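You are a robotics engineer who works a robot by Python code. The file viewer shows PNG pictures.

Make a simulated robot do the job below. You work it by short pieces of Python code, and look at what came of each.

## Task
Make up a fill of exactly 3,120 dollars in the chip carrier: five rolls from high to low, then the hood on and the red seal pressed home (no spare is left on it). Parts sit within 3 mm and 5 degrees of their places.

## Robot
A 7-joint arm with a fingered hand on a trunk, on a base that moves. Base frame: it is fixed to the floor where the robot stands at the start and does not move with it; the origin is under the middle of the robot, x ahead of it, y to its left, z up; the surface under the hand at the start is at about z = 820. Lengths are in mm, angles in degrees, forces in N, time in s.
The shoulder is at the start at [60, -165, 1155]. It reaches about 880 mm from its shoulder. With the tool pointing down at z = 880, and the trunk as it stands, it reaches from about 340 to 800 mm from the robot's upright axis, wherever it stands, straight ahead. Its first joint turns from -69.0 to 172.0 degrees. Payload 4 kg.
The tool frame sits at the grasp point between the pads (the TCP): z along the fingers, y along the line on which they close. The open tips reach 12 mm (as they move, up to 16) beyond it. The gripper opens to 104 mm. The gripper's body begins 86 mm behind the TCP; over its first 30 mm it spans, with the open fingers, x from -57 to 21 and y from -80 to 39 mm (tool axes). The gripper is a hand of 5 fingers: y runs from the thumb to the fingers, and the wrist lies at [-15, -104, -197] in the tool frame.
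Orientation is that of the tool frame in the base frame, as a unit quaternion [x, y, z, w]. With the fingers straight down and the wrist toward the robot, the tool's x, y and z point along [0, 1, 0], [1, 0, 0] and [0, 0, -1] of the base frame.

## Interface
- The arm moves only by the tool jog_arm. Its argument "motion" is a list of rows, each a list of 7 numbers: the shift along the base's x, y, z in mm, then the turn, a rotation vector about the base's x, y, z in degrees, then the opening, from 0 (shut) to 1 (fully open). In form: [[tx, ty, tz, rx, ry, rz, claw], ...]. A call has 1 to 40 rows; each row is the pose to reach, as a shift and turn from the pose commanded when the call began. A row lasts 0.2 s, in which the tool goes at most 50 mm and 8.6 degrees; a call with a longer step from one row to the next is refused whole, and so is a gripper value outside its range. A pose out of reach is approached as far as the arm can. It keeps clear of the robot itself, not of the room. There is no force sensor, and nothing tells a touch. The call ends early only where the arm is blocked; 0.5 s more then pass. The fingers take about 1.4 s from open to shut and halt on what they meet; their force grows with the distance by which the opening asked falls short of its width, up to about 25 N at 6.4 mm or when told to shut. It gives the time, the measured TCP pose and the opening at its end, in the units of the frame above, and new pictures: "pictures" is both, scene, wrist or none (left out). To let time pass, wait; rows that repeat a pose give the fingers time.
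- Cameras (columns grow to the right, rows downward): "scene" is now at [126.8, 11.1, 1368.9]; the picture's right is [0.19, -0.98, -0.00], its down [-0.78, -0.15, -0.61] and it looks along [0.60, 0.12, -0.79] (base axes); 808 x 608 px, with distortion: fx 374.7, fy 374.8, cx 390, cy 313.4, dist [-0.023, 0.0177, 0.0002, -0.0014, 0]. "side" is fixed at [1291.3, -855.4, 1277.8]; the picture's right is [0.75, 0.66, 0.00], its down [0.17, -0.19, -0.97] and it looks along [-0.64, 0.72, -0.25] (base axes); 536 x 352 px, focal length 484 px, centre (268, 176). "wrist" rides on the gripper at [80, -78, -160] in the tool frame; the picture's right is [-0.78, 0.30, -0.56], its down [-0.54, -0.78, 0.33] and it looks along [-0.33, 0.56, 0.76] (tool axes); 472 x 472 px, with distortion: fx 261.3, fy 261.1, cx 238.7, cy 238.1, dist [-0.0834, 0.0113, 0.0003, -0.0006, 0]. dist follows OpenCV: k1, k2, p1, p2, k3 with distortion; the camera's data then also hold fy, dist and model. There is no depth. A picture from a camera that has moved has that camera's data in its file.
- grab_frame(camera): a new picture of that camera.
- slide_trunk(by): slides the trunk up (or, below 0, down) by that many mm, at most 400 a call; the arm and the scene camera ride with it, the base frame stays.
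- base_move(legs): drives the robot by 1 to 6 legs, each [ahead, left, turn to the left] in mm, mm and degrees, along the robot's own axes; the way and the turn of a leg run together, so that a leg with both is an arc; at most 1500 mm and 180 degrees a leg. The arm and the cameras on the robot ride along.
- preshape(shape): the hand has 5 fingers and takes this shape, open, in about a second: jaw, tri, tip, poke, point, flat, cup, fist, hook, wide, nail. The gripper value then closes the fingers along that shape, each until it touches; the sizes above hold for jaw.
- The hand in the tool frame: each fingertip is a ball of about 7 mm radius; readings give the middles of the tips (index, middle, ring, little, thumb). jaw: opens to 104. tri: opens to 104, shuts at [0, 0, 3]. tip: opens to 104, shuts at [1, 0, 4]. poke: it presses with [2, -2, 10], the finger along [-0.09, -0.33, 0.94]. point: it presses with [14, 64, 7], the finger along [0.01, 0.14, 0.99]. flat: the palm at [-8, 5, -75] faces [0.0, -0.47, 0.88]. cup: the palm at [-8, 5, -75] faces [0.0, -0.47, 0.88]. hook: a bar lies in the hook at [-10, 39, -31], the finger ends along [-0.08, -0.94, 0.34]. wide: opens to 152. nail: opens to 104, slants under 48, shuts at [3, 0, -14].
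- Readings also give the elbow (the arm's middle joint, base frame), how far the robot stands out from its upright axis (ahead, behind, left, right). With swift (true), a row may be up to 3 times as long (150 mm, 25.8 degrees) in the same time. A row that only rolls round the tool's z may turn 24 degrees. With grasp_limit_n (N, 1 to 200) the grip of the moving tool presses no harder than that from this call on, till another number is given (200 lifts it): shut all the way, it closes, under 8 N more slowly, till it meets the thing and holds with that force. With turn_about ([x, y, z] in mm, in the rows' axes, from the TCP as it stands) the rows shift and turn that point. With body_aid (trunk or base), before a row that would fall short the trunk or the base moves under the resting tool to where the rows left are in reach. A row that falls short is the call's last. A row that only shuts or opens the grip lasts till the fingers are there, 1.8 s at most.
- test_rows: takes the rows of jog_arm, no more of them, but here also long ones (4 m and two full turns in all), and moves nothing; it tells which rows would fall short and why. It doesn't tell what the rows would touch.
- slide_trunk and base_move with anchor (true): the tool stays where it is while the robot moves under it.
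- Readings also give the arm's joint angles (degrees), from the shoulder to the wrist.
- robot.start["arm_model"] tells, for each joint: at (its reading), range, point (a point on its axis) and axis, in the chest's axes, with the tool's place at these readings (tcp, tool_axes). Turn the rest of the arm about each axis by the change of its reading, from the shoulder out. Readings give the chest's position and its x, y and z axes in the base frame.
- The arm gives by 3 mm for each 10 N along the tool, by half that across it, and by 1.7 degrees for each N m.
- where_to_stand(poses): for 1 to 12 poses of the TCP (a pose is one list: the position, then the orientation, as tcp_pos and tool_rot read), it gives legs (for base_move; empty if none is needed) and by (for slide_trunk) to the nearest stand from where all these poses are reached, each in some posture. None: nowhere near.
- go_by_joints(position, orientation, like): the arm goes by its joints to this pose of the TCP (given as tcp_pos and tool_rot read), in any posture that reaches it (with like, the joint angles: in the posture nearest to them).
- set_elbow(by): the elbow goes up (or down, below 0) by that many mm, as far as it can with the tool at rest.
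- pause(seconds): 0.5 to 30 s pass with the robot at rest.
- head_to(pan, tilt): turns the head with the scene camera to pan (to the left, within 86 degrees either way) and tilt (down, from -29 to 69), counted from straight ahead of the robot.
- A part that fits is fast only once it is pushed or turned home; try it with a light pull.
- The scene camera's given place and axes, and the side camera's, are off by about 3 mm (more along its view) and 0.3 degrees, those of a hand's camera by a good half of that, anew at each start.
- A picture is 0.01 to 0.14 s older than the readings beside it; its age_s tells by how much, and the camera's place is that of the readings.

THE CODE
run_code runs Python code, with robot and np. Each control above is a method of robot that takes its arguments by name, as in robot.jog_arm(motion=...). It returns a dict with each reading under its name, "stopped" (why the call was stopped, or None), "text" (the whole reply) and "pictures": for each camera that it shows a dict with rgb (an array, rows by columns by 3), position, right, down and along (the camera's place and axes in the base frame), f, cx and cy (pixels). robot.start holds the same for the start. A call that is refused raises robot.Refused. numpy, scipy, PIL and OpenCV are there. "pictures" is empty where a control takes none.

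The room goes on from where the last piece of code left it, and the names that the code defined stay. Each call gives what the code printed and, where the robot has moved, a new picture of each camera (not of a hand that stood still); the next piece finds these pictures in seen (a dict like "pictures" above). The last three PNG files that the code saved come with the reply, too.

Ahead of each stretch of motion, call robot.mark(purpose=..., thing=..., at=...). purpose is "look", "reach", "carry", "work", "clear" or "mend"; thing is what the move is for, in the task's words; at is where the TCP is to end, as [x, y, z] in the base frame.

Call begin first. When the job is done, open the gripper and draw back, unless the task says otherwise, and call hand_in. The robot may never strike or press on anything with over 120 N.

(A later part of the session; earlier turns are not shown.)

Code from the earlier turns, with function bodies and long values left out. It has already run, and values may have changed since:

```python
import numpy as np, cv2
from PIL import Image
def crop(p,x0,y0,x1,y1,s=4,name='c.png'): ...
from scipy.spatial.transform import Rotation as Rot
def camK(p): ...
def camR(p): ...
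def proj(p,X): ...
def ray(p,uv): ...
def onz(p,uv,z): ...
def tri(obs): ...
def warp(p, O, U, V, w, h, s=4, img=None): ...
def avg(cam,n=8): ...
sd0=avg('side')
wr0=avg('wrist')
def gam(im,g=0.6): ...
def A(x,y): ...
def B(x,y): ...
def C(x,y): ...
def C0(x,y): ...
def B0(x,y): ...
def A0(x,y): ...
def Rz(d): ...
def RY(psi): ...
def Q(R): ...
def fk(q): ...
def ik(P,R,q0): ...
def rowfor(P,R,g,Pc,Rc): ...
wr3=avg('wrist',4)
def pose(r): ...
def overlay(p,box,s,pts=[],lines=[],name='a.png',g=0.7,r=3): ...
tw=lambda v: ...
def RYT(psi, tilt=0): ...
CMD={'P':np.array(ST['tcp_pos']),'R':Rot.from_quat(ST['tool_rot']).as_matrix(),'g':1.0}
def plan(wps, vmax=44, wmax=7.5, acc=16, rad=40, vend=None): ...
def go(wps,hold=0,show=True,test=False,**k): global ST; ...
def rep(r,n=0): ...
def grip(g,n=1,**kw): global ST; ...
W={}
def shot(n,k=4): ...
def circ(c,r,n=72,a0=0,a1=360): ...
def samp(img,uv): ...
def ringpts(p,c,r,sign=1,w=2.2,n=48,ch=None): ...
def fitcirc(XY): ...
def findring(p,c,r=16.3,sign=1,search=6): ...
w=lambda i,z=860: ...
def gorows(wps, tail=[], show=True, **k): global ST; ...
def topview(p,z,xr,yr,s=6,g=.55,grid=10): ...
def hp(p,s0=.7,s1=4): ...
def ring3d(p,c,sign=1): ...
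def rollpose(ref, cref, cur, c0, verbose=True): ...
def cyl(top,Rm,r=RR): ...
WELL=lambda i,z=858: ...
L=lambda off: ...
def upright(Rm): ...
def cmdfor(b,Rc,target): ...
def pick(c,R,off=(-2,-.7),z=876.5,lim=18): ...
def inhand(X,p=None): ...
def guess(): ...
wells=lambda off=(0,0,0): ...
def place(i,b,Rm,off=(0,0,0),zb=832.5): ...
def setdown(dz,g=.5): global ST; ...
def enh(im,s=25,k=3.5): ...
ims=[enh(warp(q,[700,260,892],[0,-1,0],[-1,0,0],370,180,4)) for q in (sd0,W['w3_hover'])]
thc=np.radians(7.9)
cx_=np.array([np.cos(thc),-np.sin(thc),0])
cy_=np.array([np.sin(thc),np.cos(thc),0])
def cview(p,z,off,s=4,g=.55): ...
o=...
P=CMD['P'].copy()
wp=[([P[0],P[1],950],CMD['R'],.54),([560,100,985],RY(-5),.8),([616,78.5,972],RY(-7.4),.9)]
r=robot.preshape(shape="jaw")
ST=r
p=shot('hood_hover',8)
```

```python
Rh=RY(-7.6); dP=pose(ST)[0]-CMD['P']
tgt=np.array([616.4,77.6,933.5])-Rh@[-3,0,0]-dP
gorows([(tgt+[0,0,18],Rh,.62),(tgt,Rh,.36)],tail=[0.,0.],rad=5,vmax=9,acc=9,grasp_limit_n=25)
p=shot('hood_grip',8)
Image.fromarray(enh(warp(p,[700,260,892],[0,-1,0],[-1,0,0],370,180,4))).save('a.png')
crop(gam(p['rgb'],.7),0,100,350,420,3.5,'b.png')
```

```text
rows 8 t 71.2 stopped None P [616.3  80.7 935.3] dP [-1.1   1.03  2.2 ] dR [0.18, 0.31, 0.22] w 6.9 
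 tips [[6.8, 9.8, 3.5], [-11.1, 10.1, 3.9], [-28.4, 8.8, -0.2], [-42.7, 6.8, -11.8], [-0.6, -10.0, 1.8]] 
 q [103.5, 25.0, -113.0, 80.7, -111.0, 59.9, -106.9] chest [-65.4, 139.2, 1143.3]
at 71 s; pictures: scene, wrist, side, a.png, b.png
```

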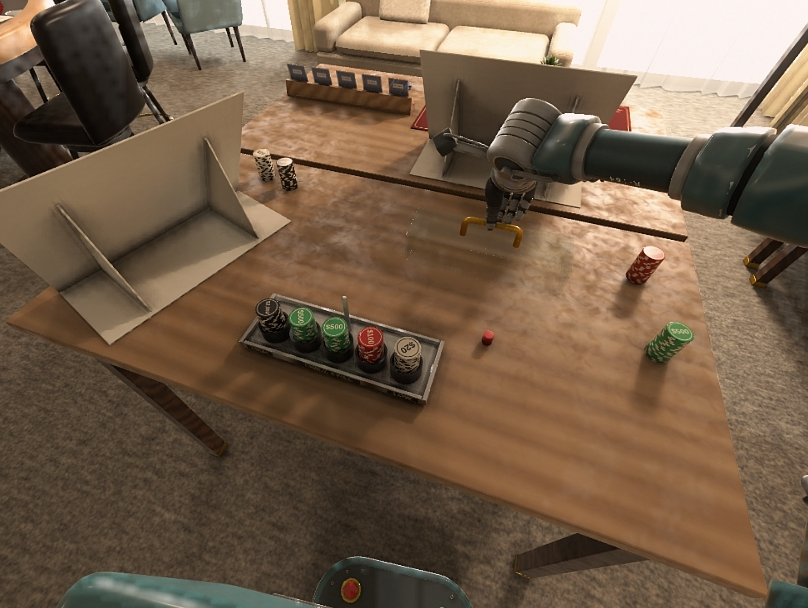

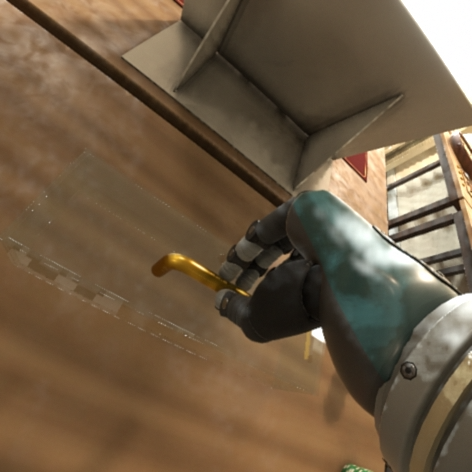

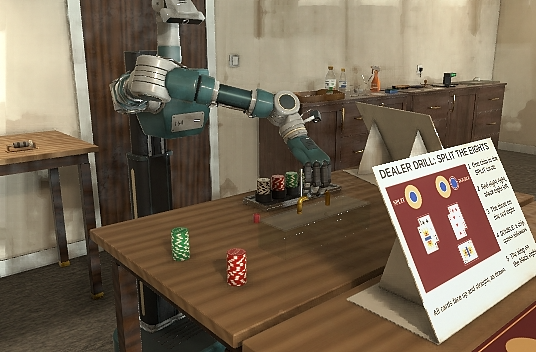

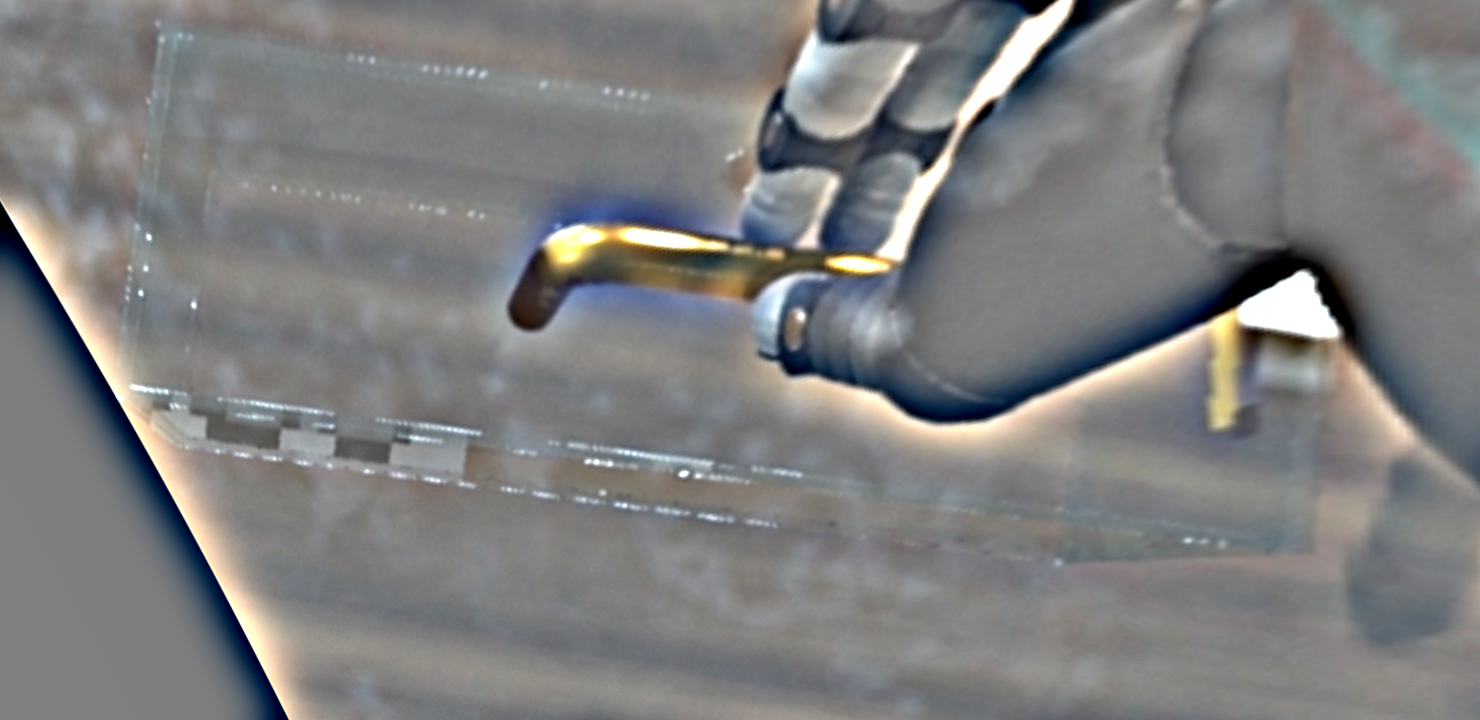

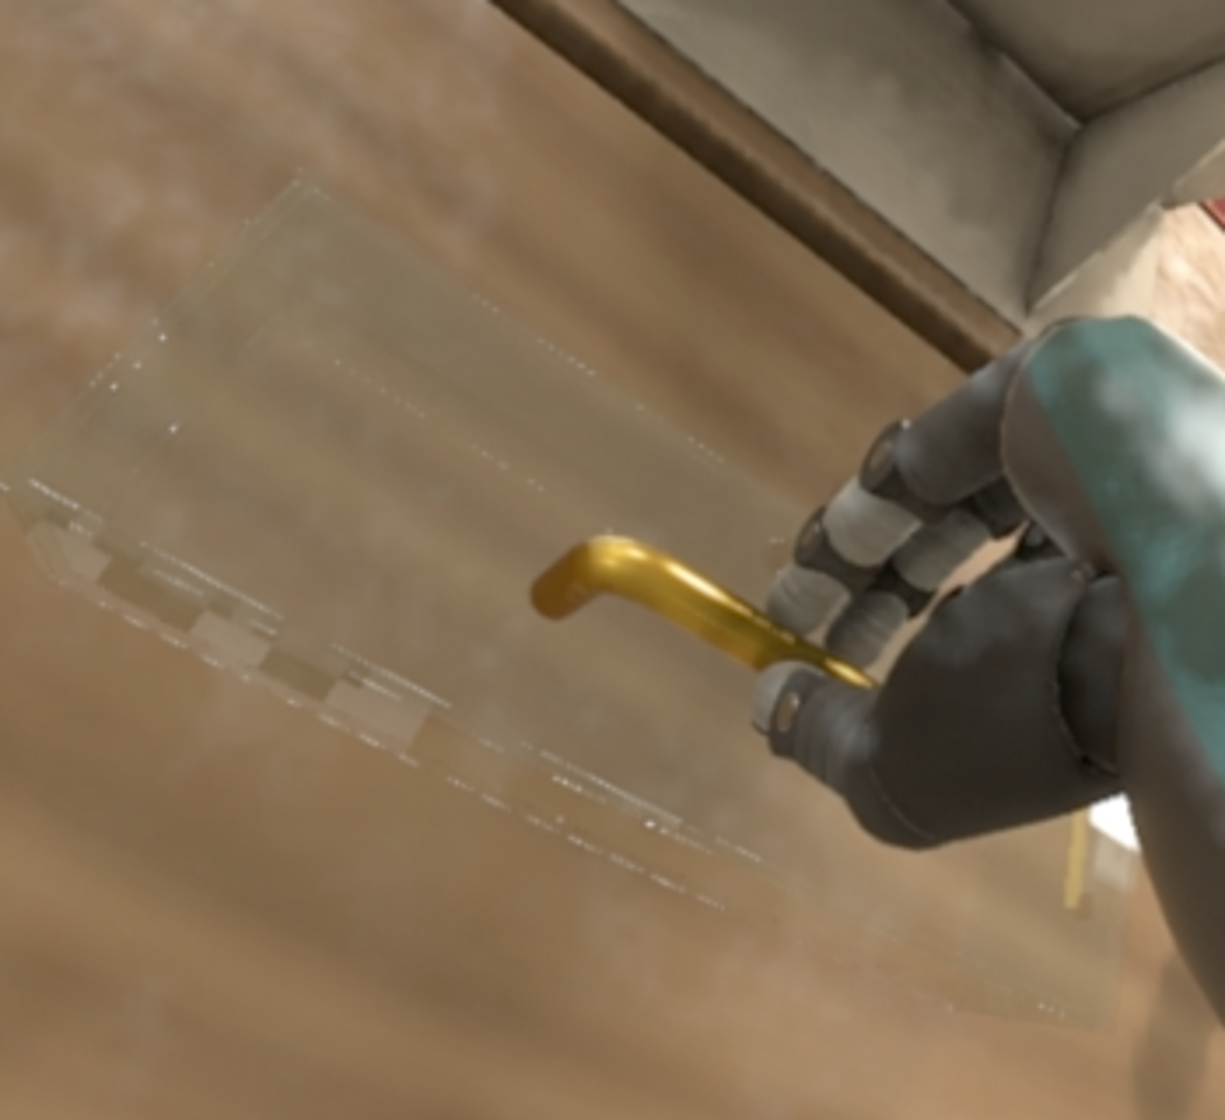

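```python
robot.mark(purpose="carry",thing="hood",at=[367,305,947])
P=CMD['P'].copy()
go([(P+[0,0,30],Rh,0)],acc=7,vend=7)
p=shot('hood_lift',8)
dz=pose(ST)[0][2]-935.3
Image.fromarray(enh(warp(p,[700,260,892+dz],[0,-1,0],[-1,0,0],370,180,4))).save('a.png')
crop(gam(p['rgb'],.7),0,100,350,420,3.5,'b.png')
sd5=avg('side',6); crop(gam(sd5['rgb'],.7),240,150,390,260,8,'c.png')
```

```text
rows 4 t 72.6 stopped None P [617.8  80.6 963.7] dP [0.4  0.93 0.6 ] dR [0.18, 0.31, 0.06] w 0.0 
 tips [[6.2, 5.2, 4.9], [-11.0, 3.3, 2.6], [-28.0, 3.2, 0.6], [-42.7, 6.0, -12.1], [-0.1, -5.5, 2.9]] 
 q [105.8, 25.2, -111.6, 80.5, -108.4, 62.0, -109.0] chest [-65.3, 139.4, 1143.3]
at 73 s; pictures: scene, wrist, side, a.png, b.png, c.png
```

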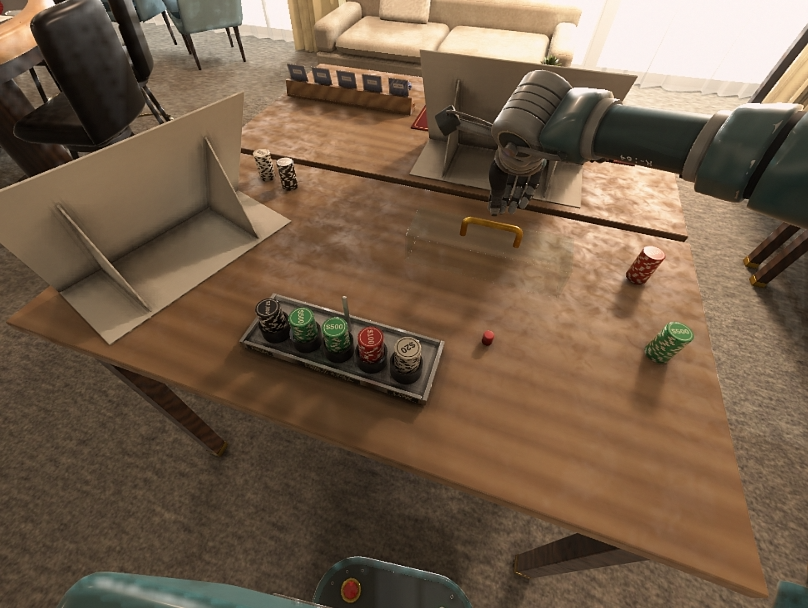

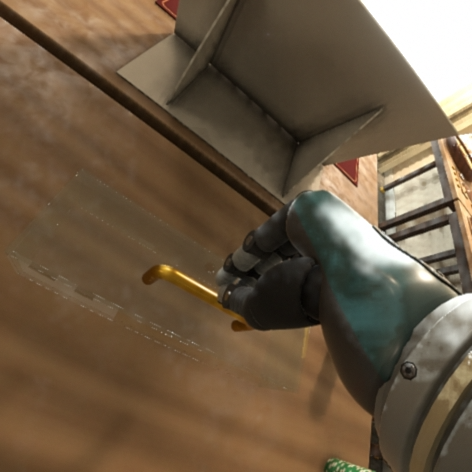

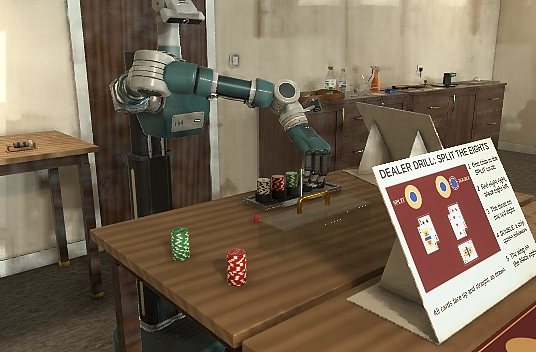

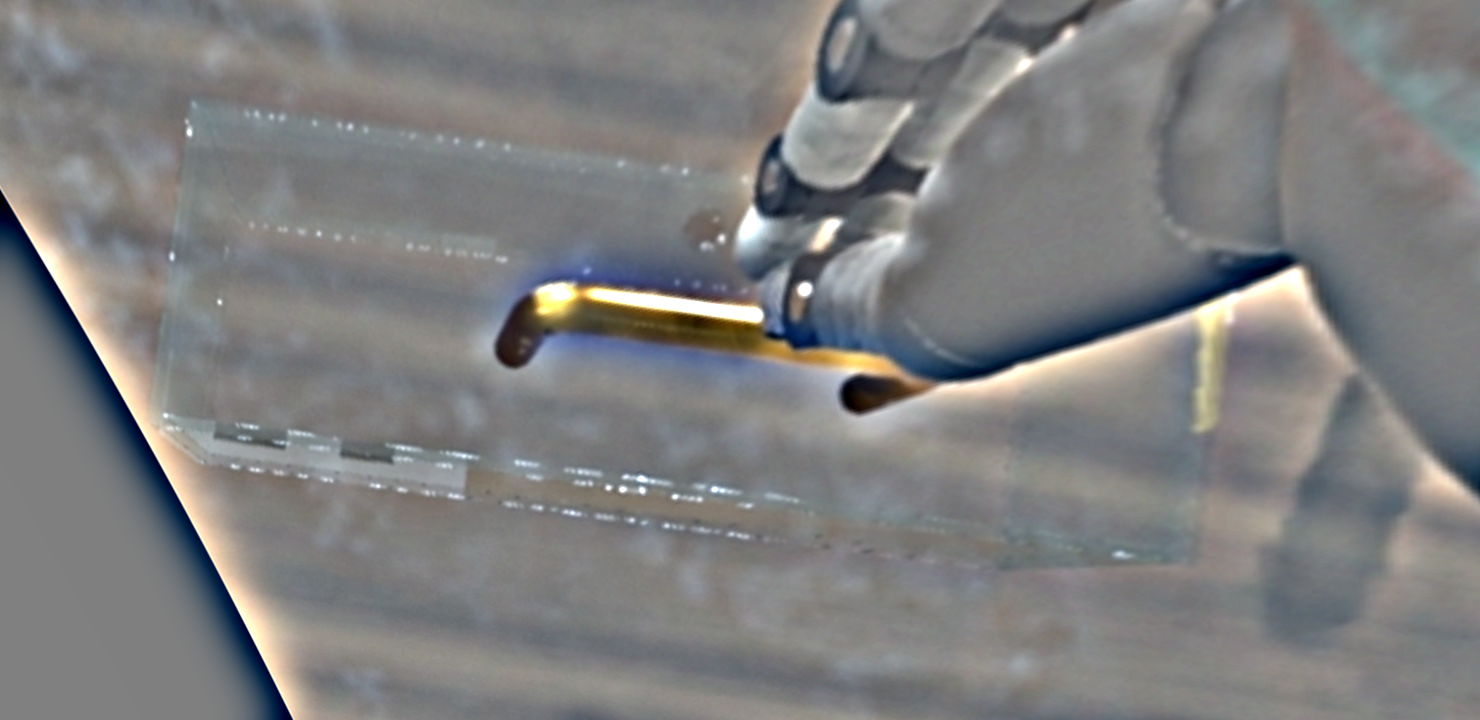

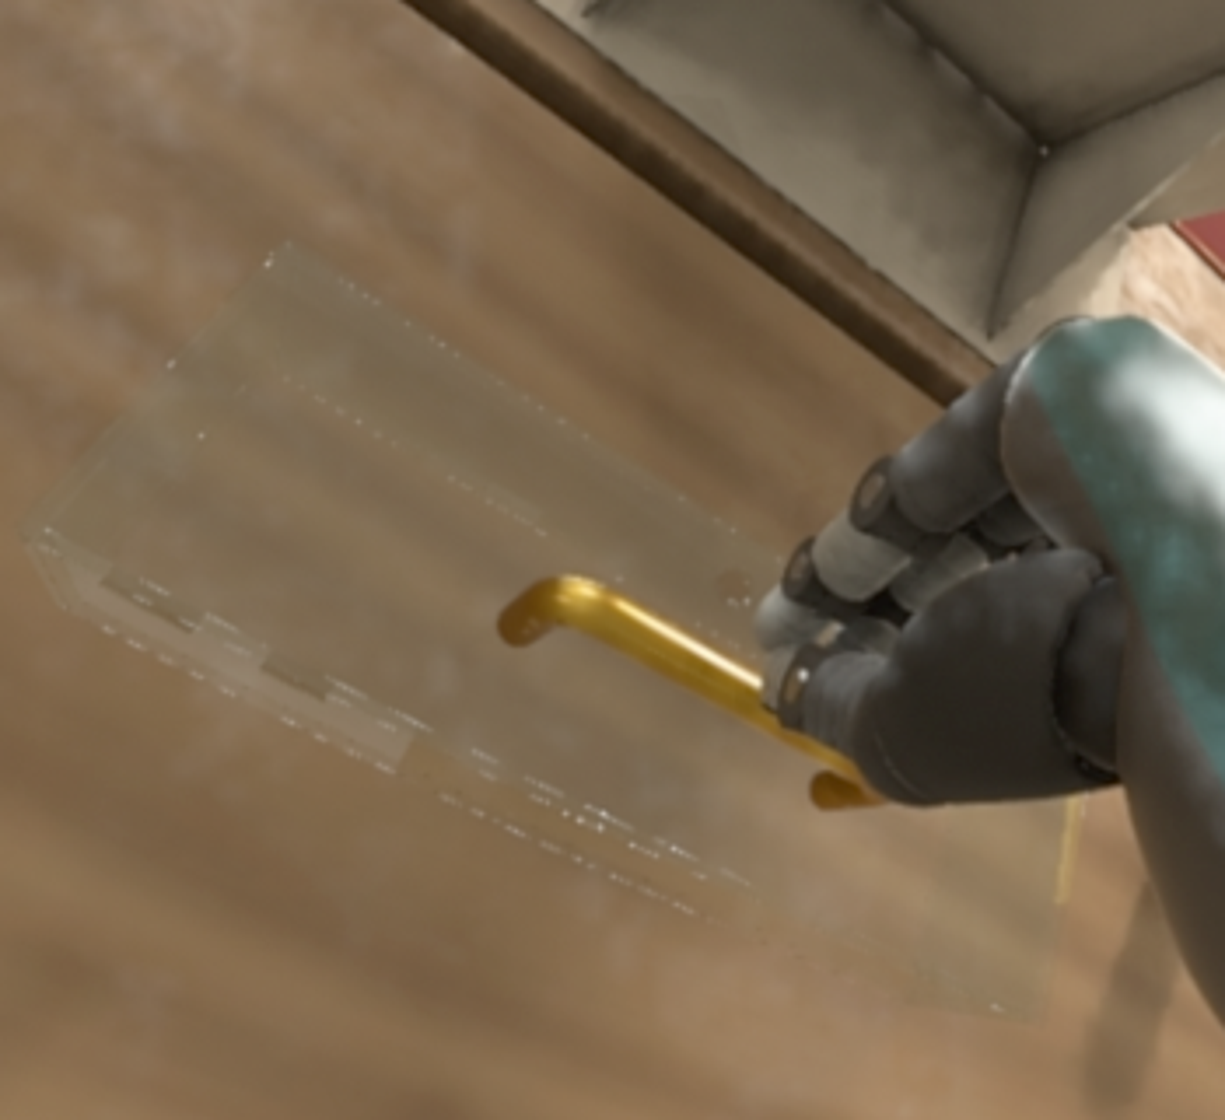

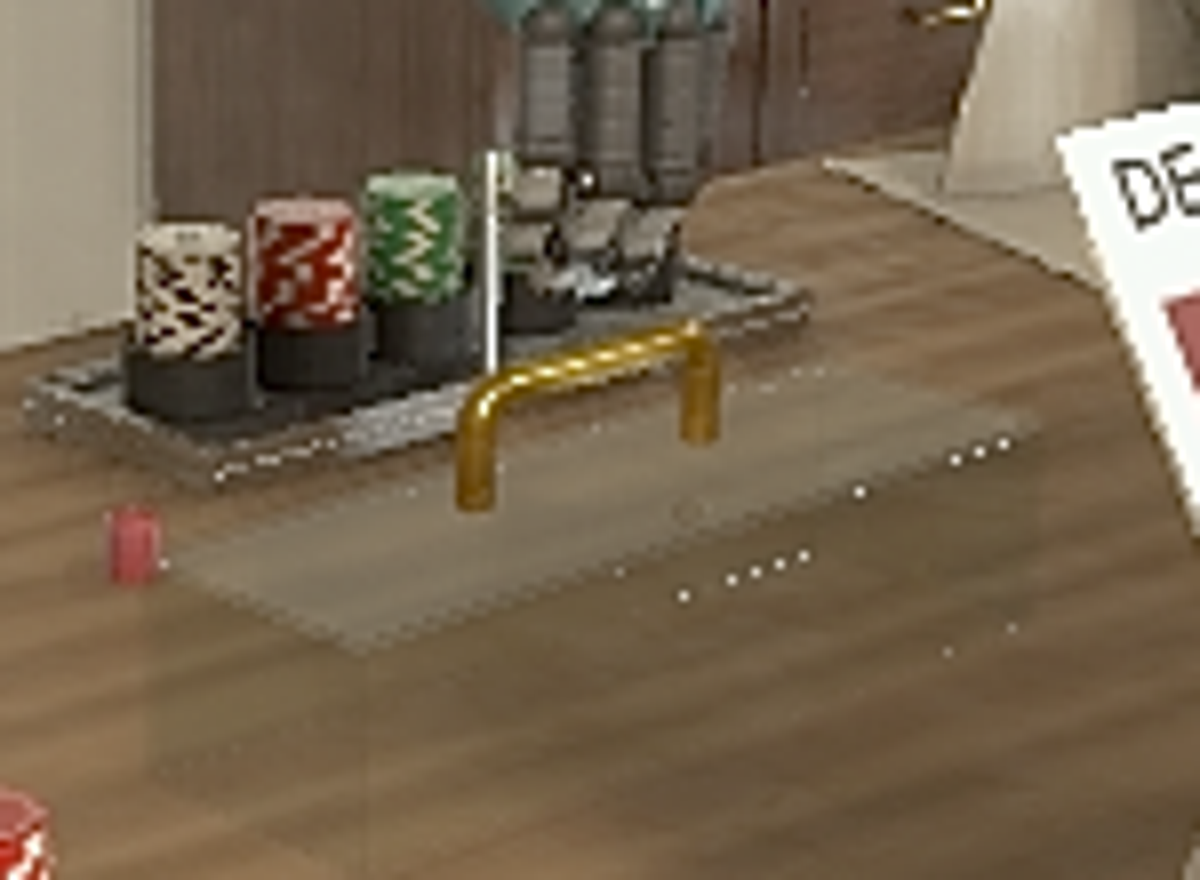

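```python
Image.fromarray(enh(warp(p,[700,260,892],[0,-1,0],[-1,0,0],370,180,4))).save('c.png')
robot.mark(purpose="mend",thing="hood",at=[616,80,929])
dP=np.array([-.2,1.,.7])
tgt=np.array([616.4,77.6,929.2])-Rh@[-3,0,0]-dP
d=tgt-CMD['P']
rows=[list(d*f)+[0,0,0,g] for f,g in [(.08,.34),(.25,.34),(.5,.34),(.75,.34),(.93,.34),(1,.34),(1,.34)]]
r=robot.jog_arm(motion=rows); CMD['P']=tgt; CMD['g']=.34; ST=r; rep(r)
p=shot('hood_pre',4)
Image.fromarray(enh(warp(p,[700,260,892],[0,-1,0],[-1,0,0],370,180,4))).save('a.png')
sd5=avg('side',6); crop(gam(sd5['rgb'],.7),280,160,350,220,14,'b.png')
```

```text
rows 0 t 74.2 stopped None P [617.6  80.6 928.8] dP [0.6  1.03 0.3 ] dR [0.11, 0.4, 0.06] w 34.3 
 tips [[6.4, 24.1, 3.7], [-10.7, 24.0, 4.1], [-28.1, 25.7, 0.5], [-42.1, 28.1, -13.4], [0.5, -25.7, 4.0]] 
 q [102.9, 25.0, -112.9, 80.9, -111.7, 59.8, -106.3] chest [-65.3, 139.3, 1143.3]
at 74 s; pictures: scene, wrist, side, c.png, a.png, b.png
```

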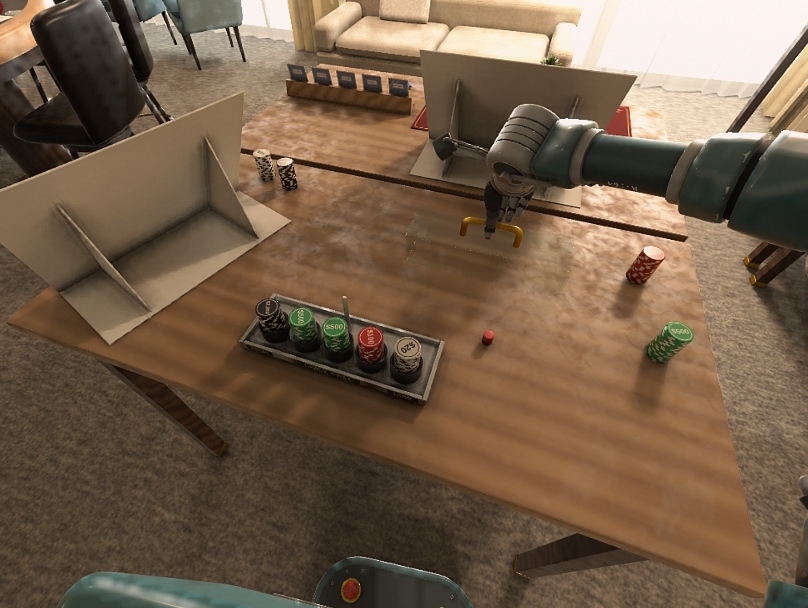

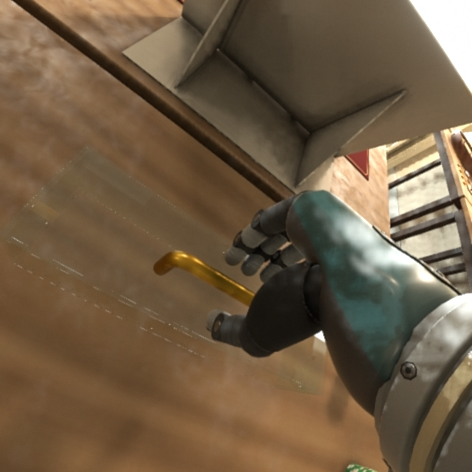

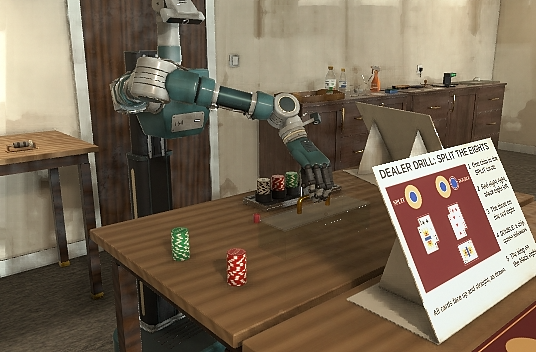

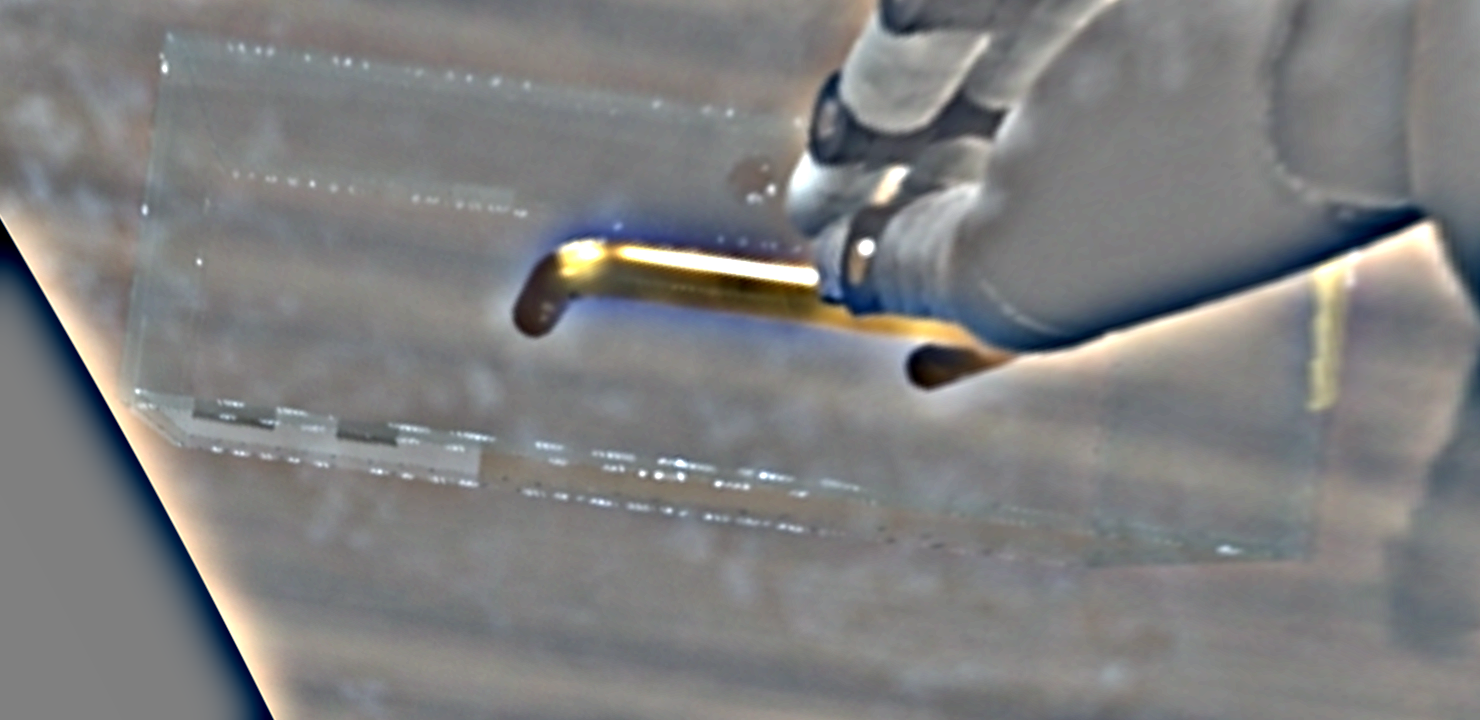

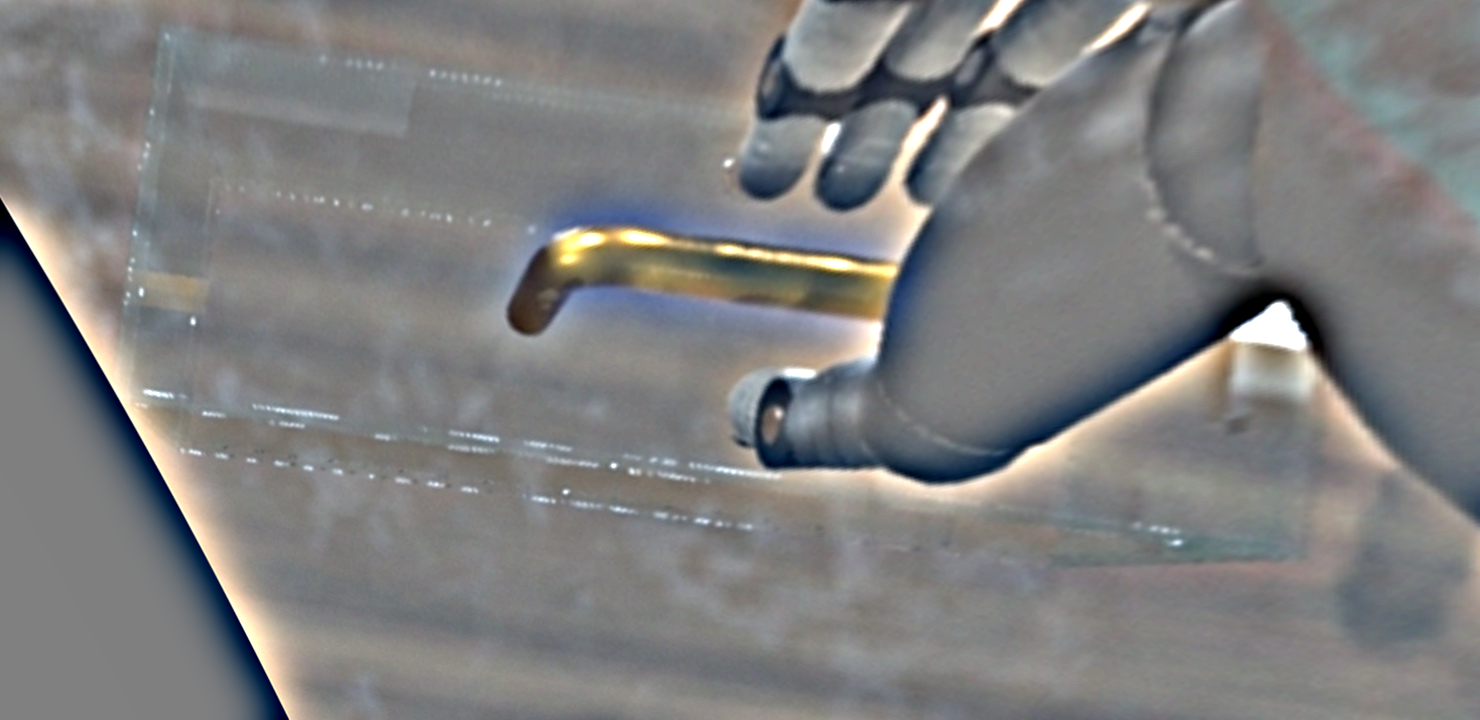

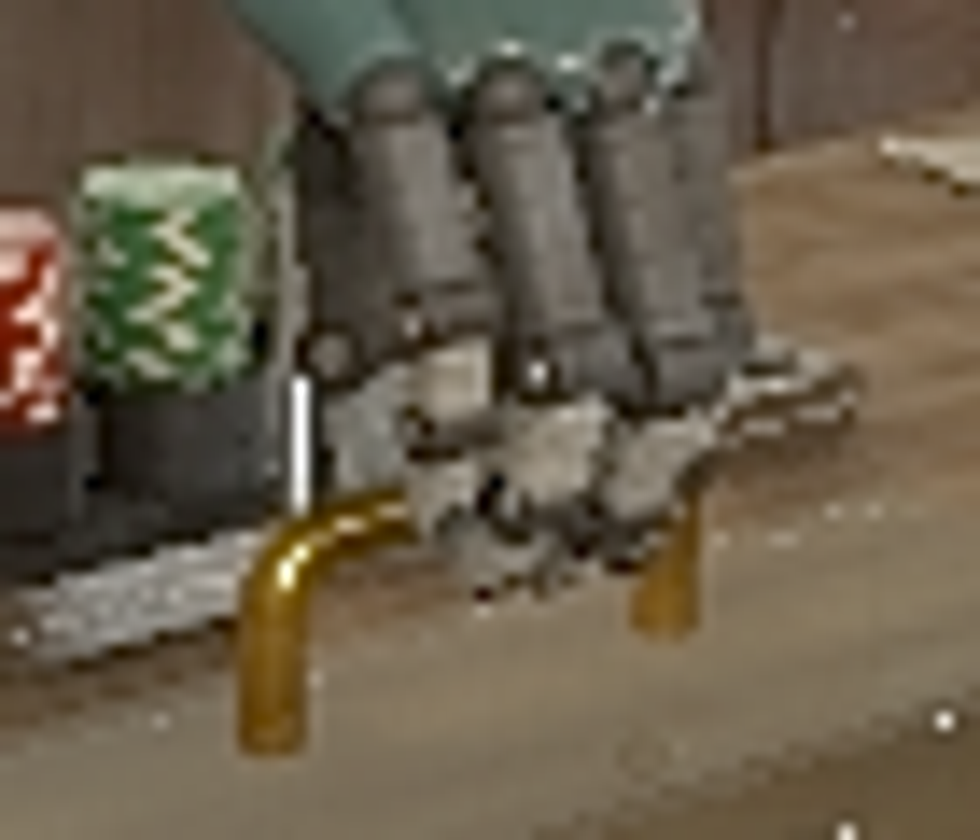

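```python
def goldmask(p):
    f=p['rgb'].astype(float)+3
    return (np.log(f[...,0]+f[...,1])-np.log(2*f[...,2]))
def handle_axis(H=37,Lh=49.5,rb=13):
    pts=[[0,Lh,z] for z in np.linspace(0,H-rb,8)]
    pts+=[[0,Lh-rb+rb*np.cos(a),H-rb+rb*np.sin(a)] for a in np.linspace(0,np.pi/2,8)[1:]]
    pts+=[[0,l,H] for l in np.linspace(Lh-rb,0,10)[1:]]
    a=np.array(pts,float); return np.r_[a,(a*[1,-1,1])[::-1][1:]]
def silh(p,AX,r):
    T=np.gradient(AX,axis=0); v=AX-p['position']; n=np.cross(T,v); n/=np.linalg.norm(n,axis=1,keepdims=True)
    return AX+n*r,AX-n*r
def hoodR(yaw,rx=0,ry=0): return Rot.from_rotvec(np.radians([rx,ry,0])).as_matrix()@Rz(yaw)
out=[]
for q,c,box,s in [(wr0,[615.4,76.4,892],(20,105,130,210),5),(W['wh_hover'],[614.5,78.5,892],(240,60,350,165),5),(W['w3_hover'],[617.5,79,892],(195,15,305,120),5),(p,[615.6,78.4,892],(140,220,250,325),5),(W['r1_hover'],[615,76,892],(0,60,110,165),5),(sd5,[615,76.5,893],(290,180,340,227.7),11)]:
    L=[]
    for H,col in((37,(0,255,255)),):
        AX=handle_axis(H)@hoodR(-7.5).T+c; L+=[(e,col) for e in silh(q,AX,6)]
        L+=[(circ(AX[0],6),col),(circ(AX[-1],6),col)]
    out.append(np.array(overlay(q,tuple(int(round(x)) for x in box),s,[],L,None).resize((550,525))))
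Image.fromarray(np.vstack([np.hstack(out[:3]),np.hstack(out[3:])])).save('a.png')
```

```text
at 74 s; pictures: a.png
```

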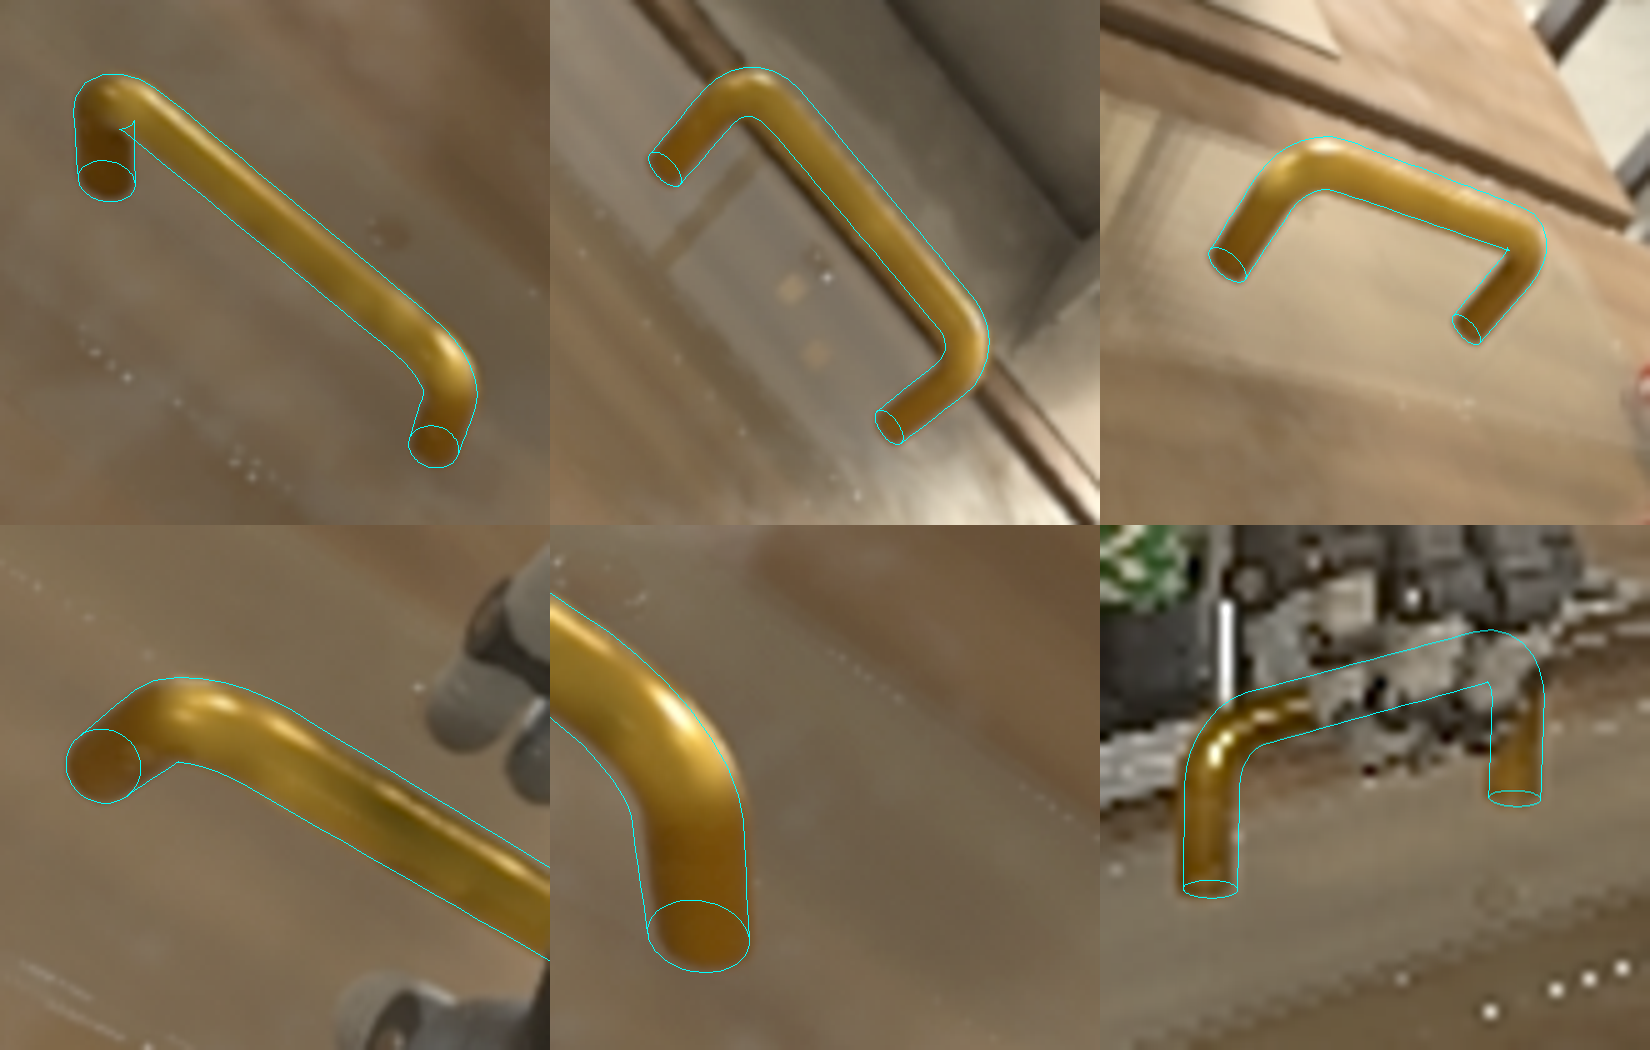

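```python
d=np.array([-1.3,.6,-1.9])
r=robot.jog_arm(motion=[list(d)+[0,0,0,.26],list(d)+[0,0,0,0],list(d)+[0,0,0,0]],grasp_limit_n=22); CMD['P']=CMD['P']+d; CMD['g']=0; ST=r; rep(r)
p=shot('hood_grip2',8)
Image.fromarray(enh(warp(p,[700,260,892],[0,-1,0],[-1,0,0],370,180,4))).save('a.png')
crop(gam(p['rgb'],.7),130,200,310,380,5,'b.png')
```

```text
rows 0 t 77.0 stopped None P [614.5  82.9 926.6] dP [-1.2   2.73  0.  ] dR [0.11, 0.4, 0.06] w 5.7 
 tips [[6.3, 9.0, 4.2], [-10.7, 8.4, 4.0], [-28.7, 9.9, -1.4], [-42.2, 5.5, -11.4], [0.9, -10.3, 1.9]] 
 q [102.8, 25.0, -113.0, 81.3, -112.1, 59.9, -105.8] chest [-63.8, 139.5, 1143.2]
at 77 s; pictures: scene, wrist, side, a.png, b.png
```

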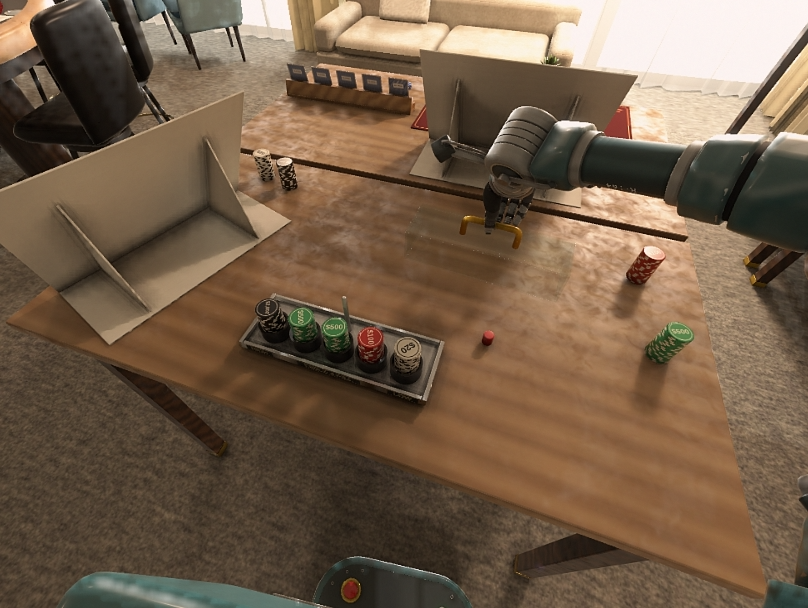

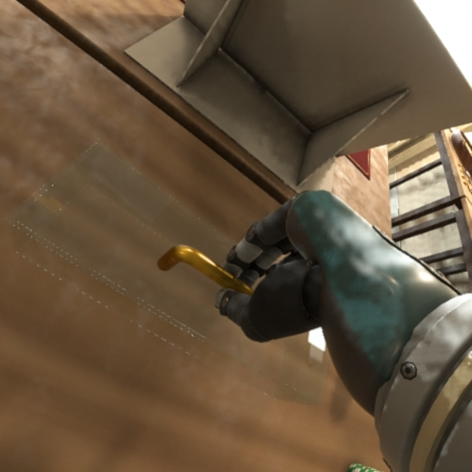

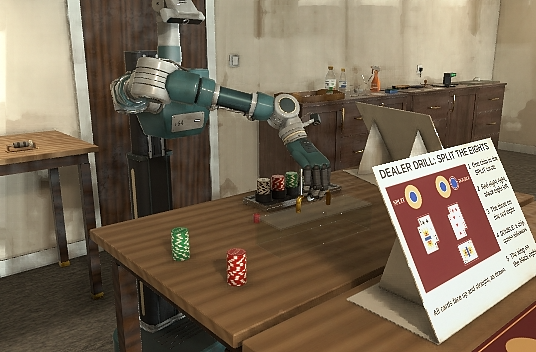

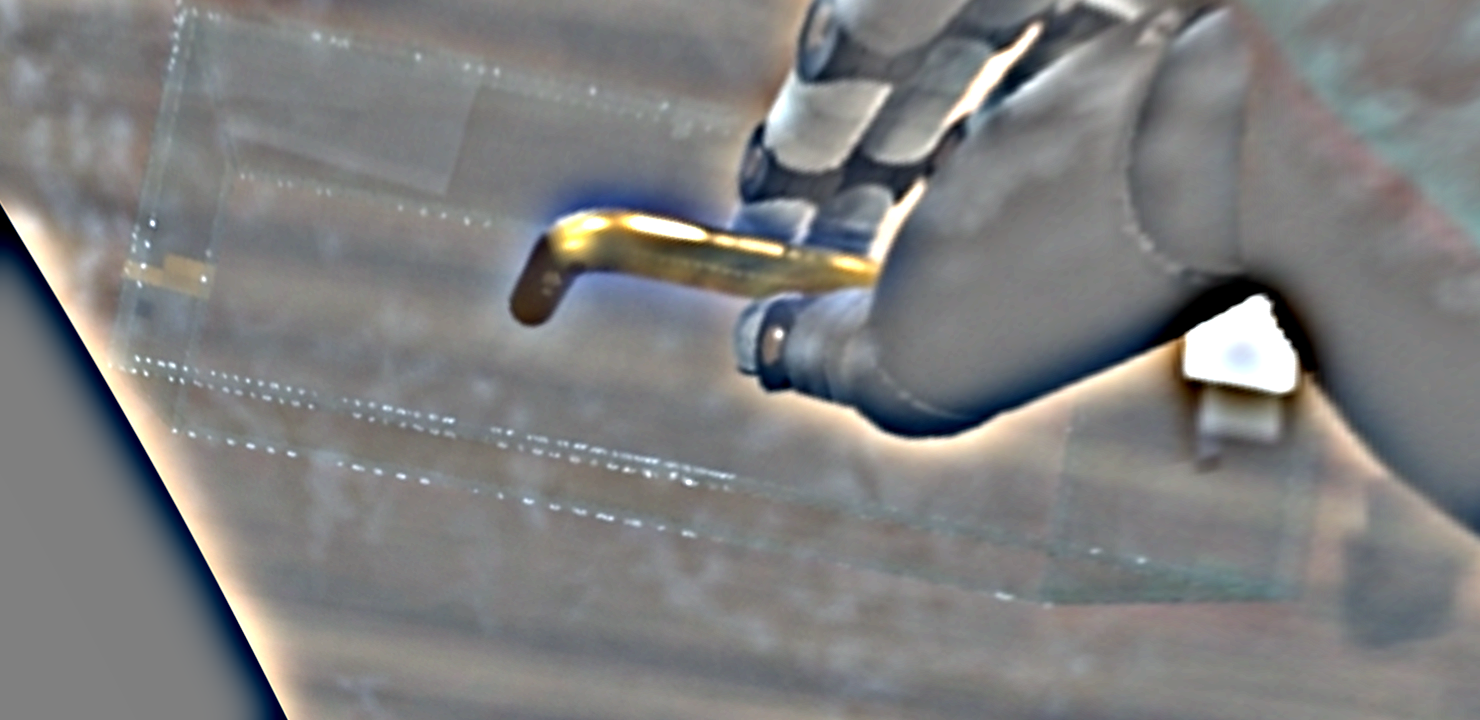

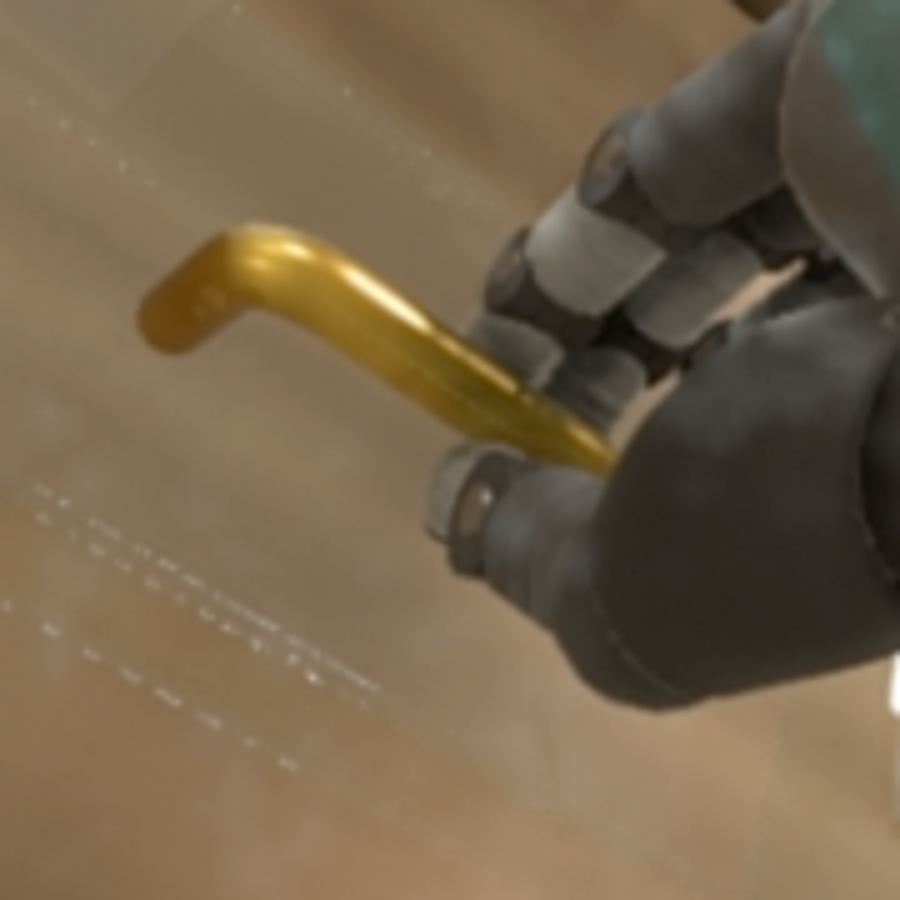

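```python
robot.mark(purpose="carry",thing="hood",at=[367,305,940])
P=CMD['P'].copy()
go([(P+[0,0,32],Rh,0)],acc=7,vend=7)
p=shot('hood_lift2',8)
dz=pose(ST)[0][2]-926.6
Image.fromarray(enh(warp(p,[710,260,892+dz],[0,-1,0],[-1,0,0],370,200,4))).save('a.png')
crop(gam(p['rgb'],.7),0,100,350,420,3.5,'b.png')
sd5=avg('side',6); crop(gam(sd5['rgb'],.7),240,150,390,260,8,'c.png')
```

```text
rows 4 t 79.0 stopped None P [616.6  82.3 959.7] dP [0.9  2.13 1.1 ] dR [0.27, 0.39, 0.06] w 5.4 
 tips [[5.2, 9.2, 3.8], [-10.7, 8.4, 4.0], [-26.5, 9.3, -0.5], [-42.2, 5.5, -11.4], [1.1, -9.4, 1.7]] 
 q [105.4, 25.3, -111.3, 81.0, -109.1, 62.2, -108.5] chest [-63.7, 139.5, 1143.2]
at 79 s; pictures: scene, wrist, side, a.png, b.png, c.png
```

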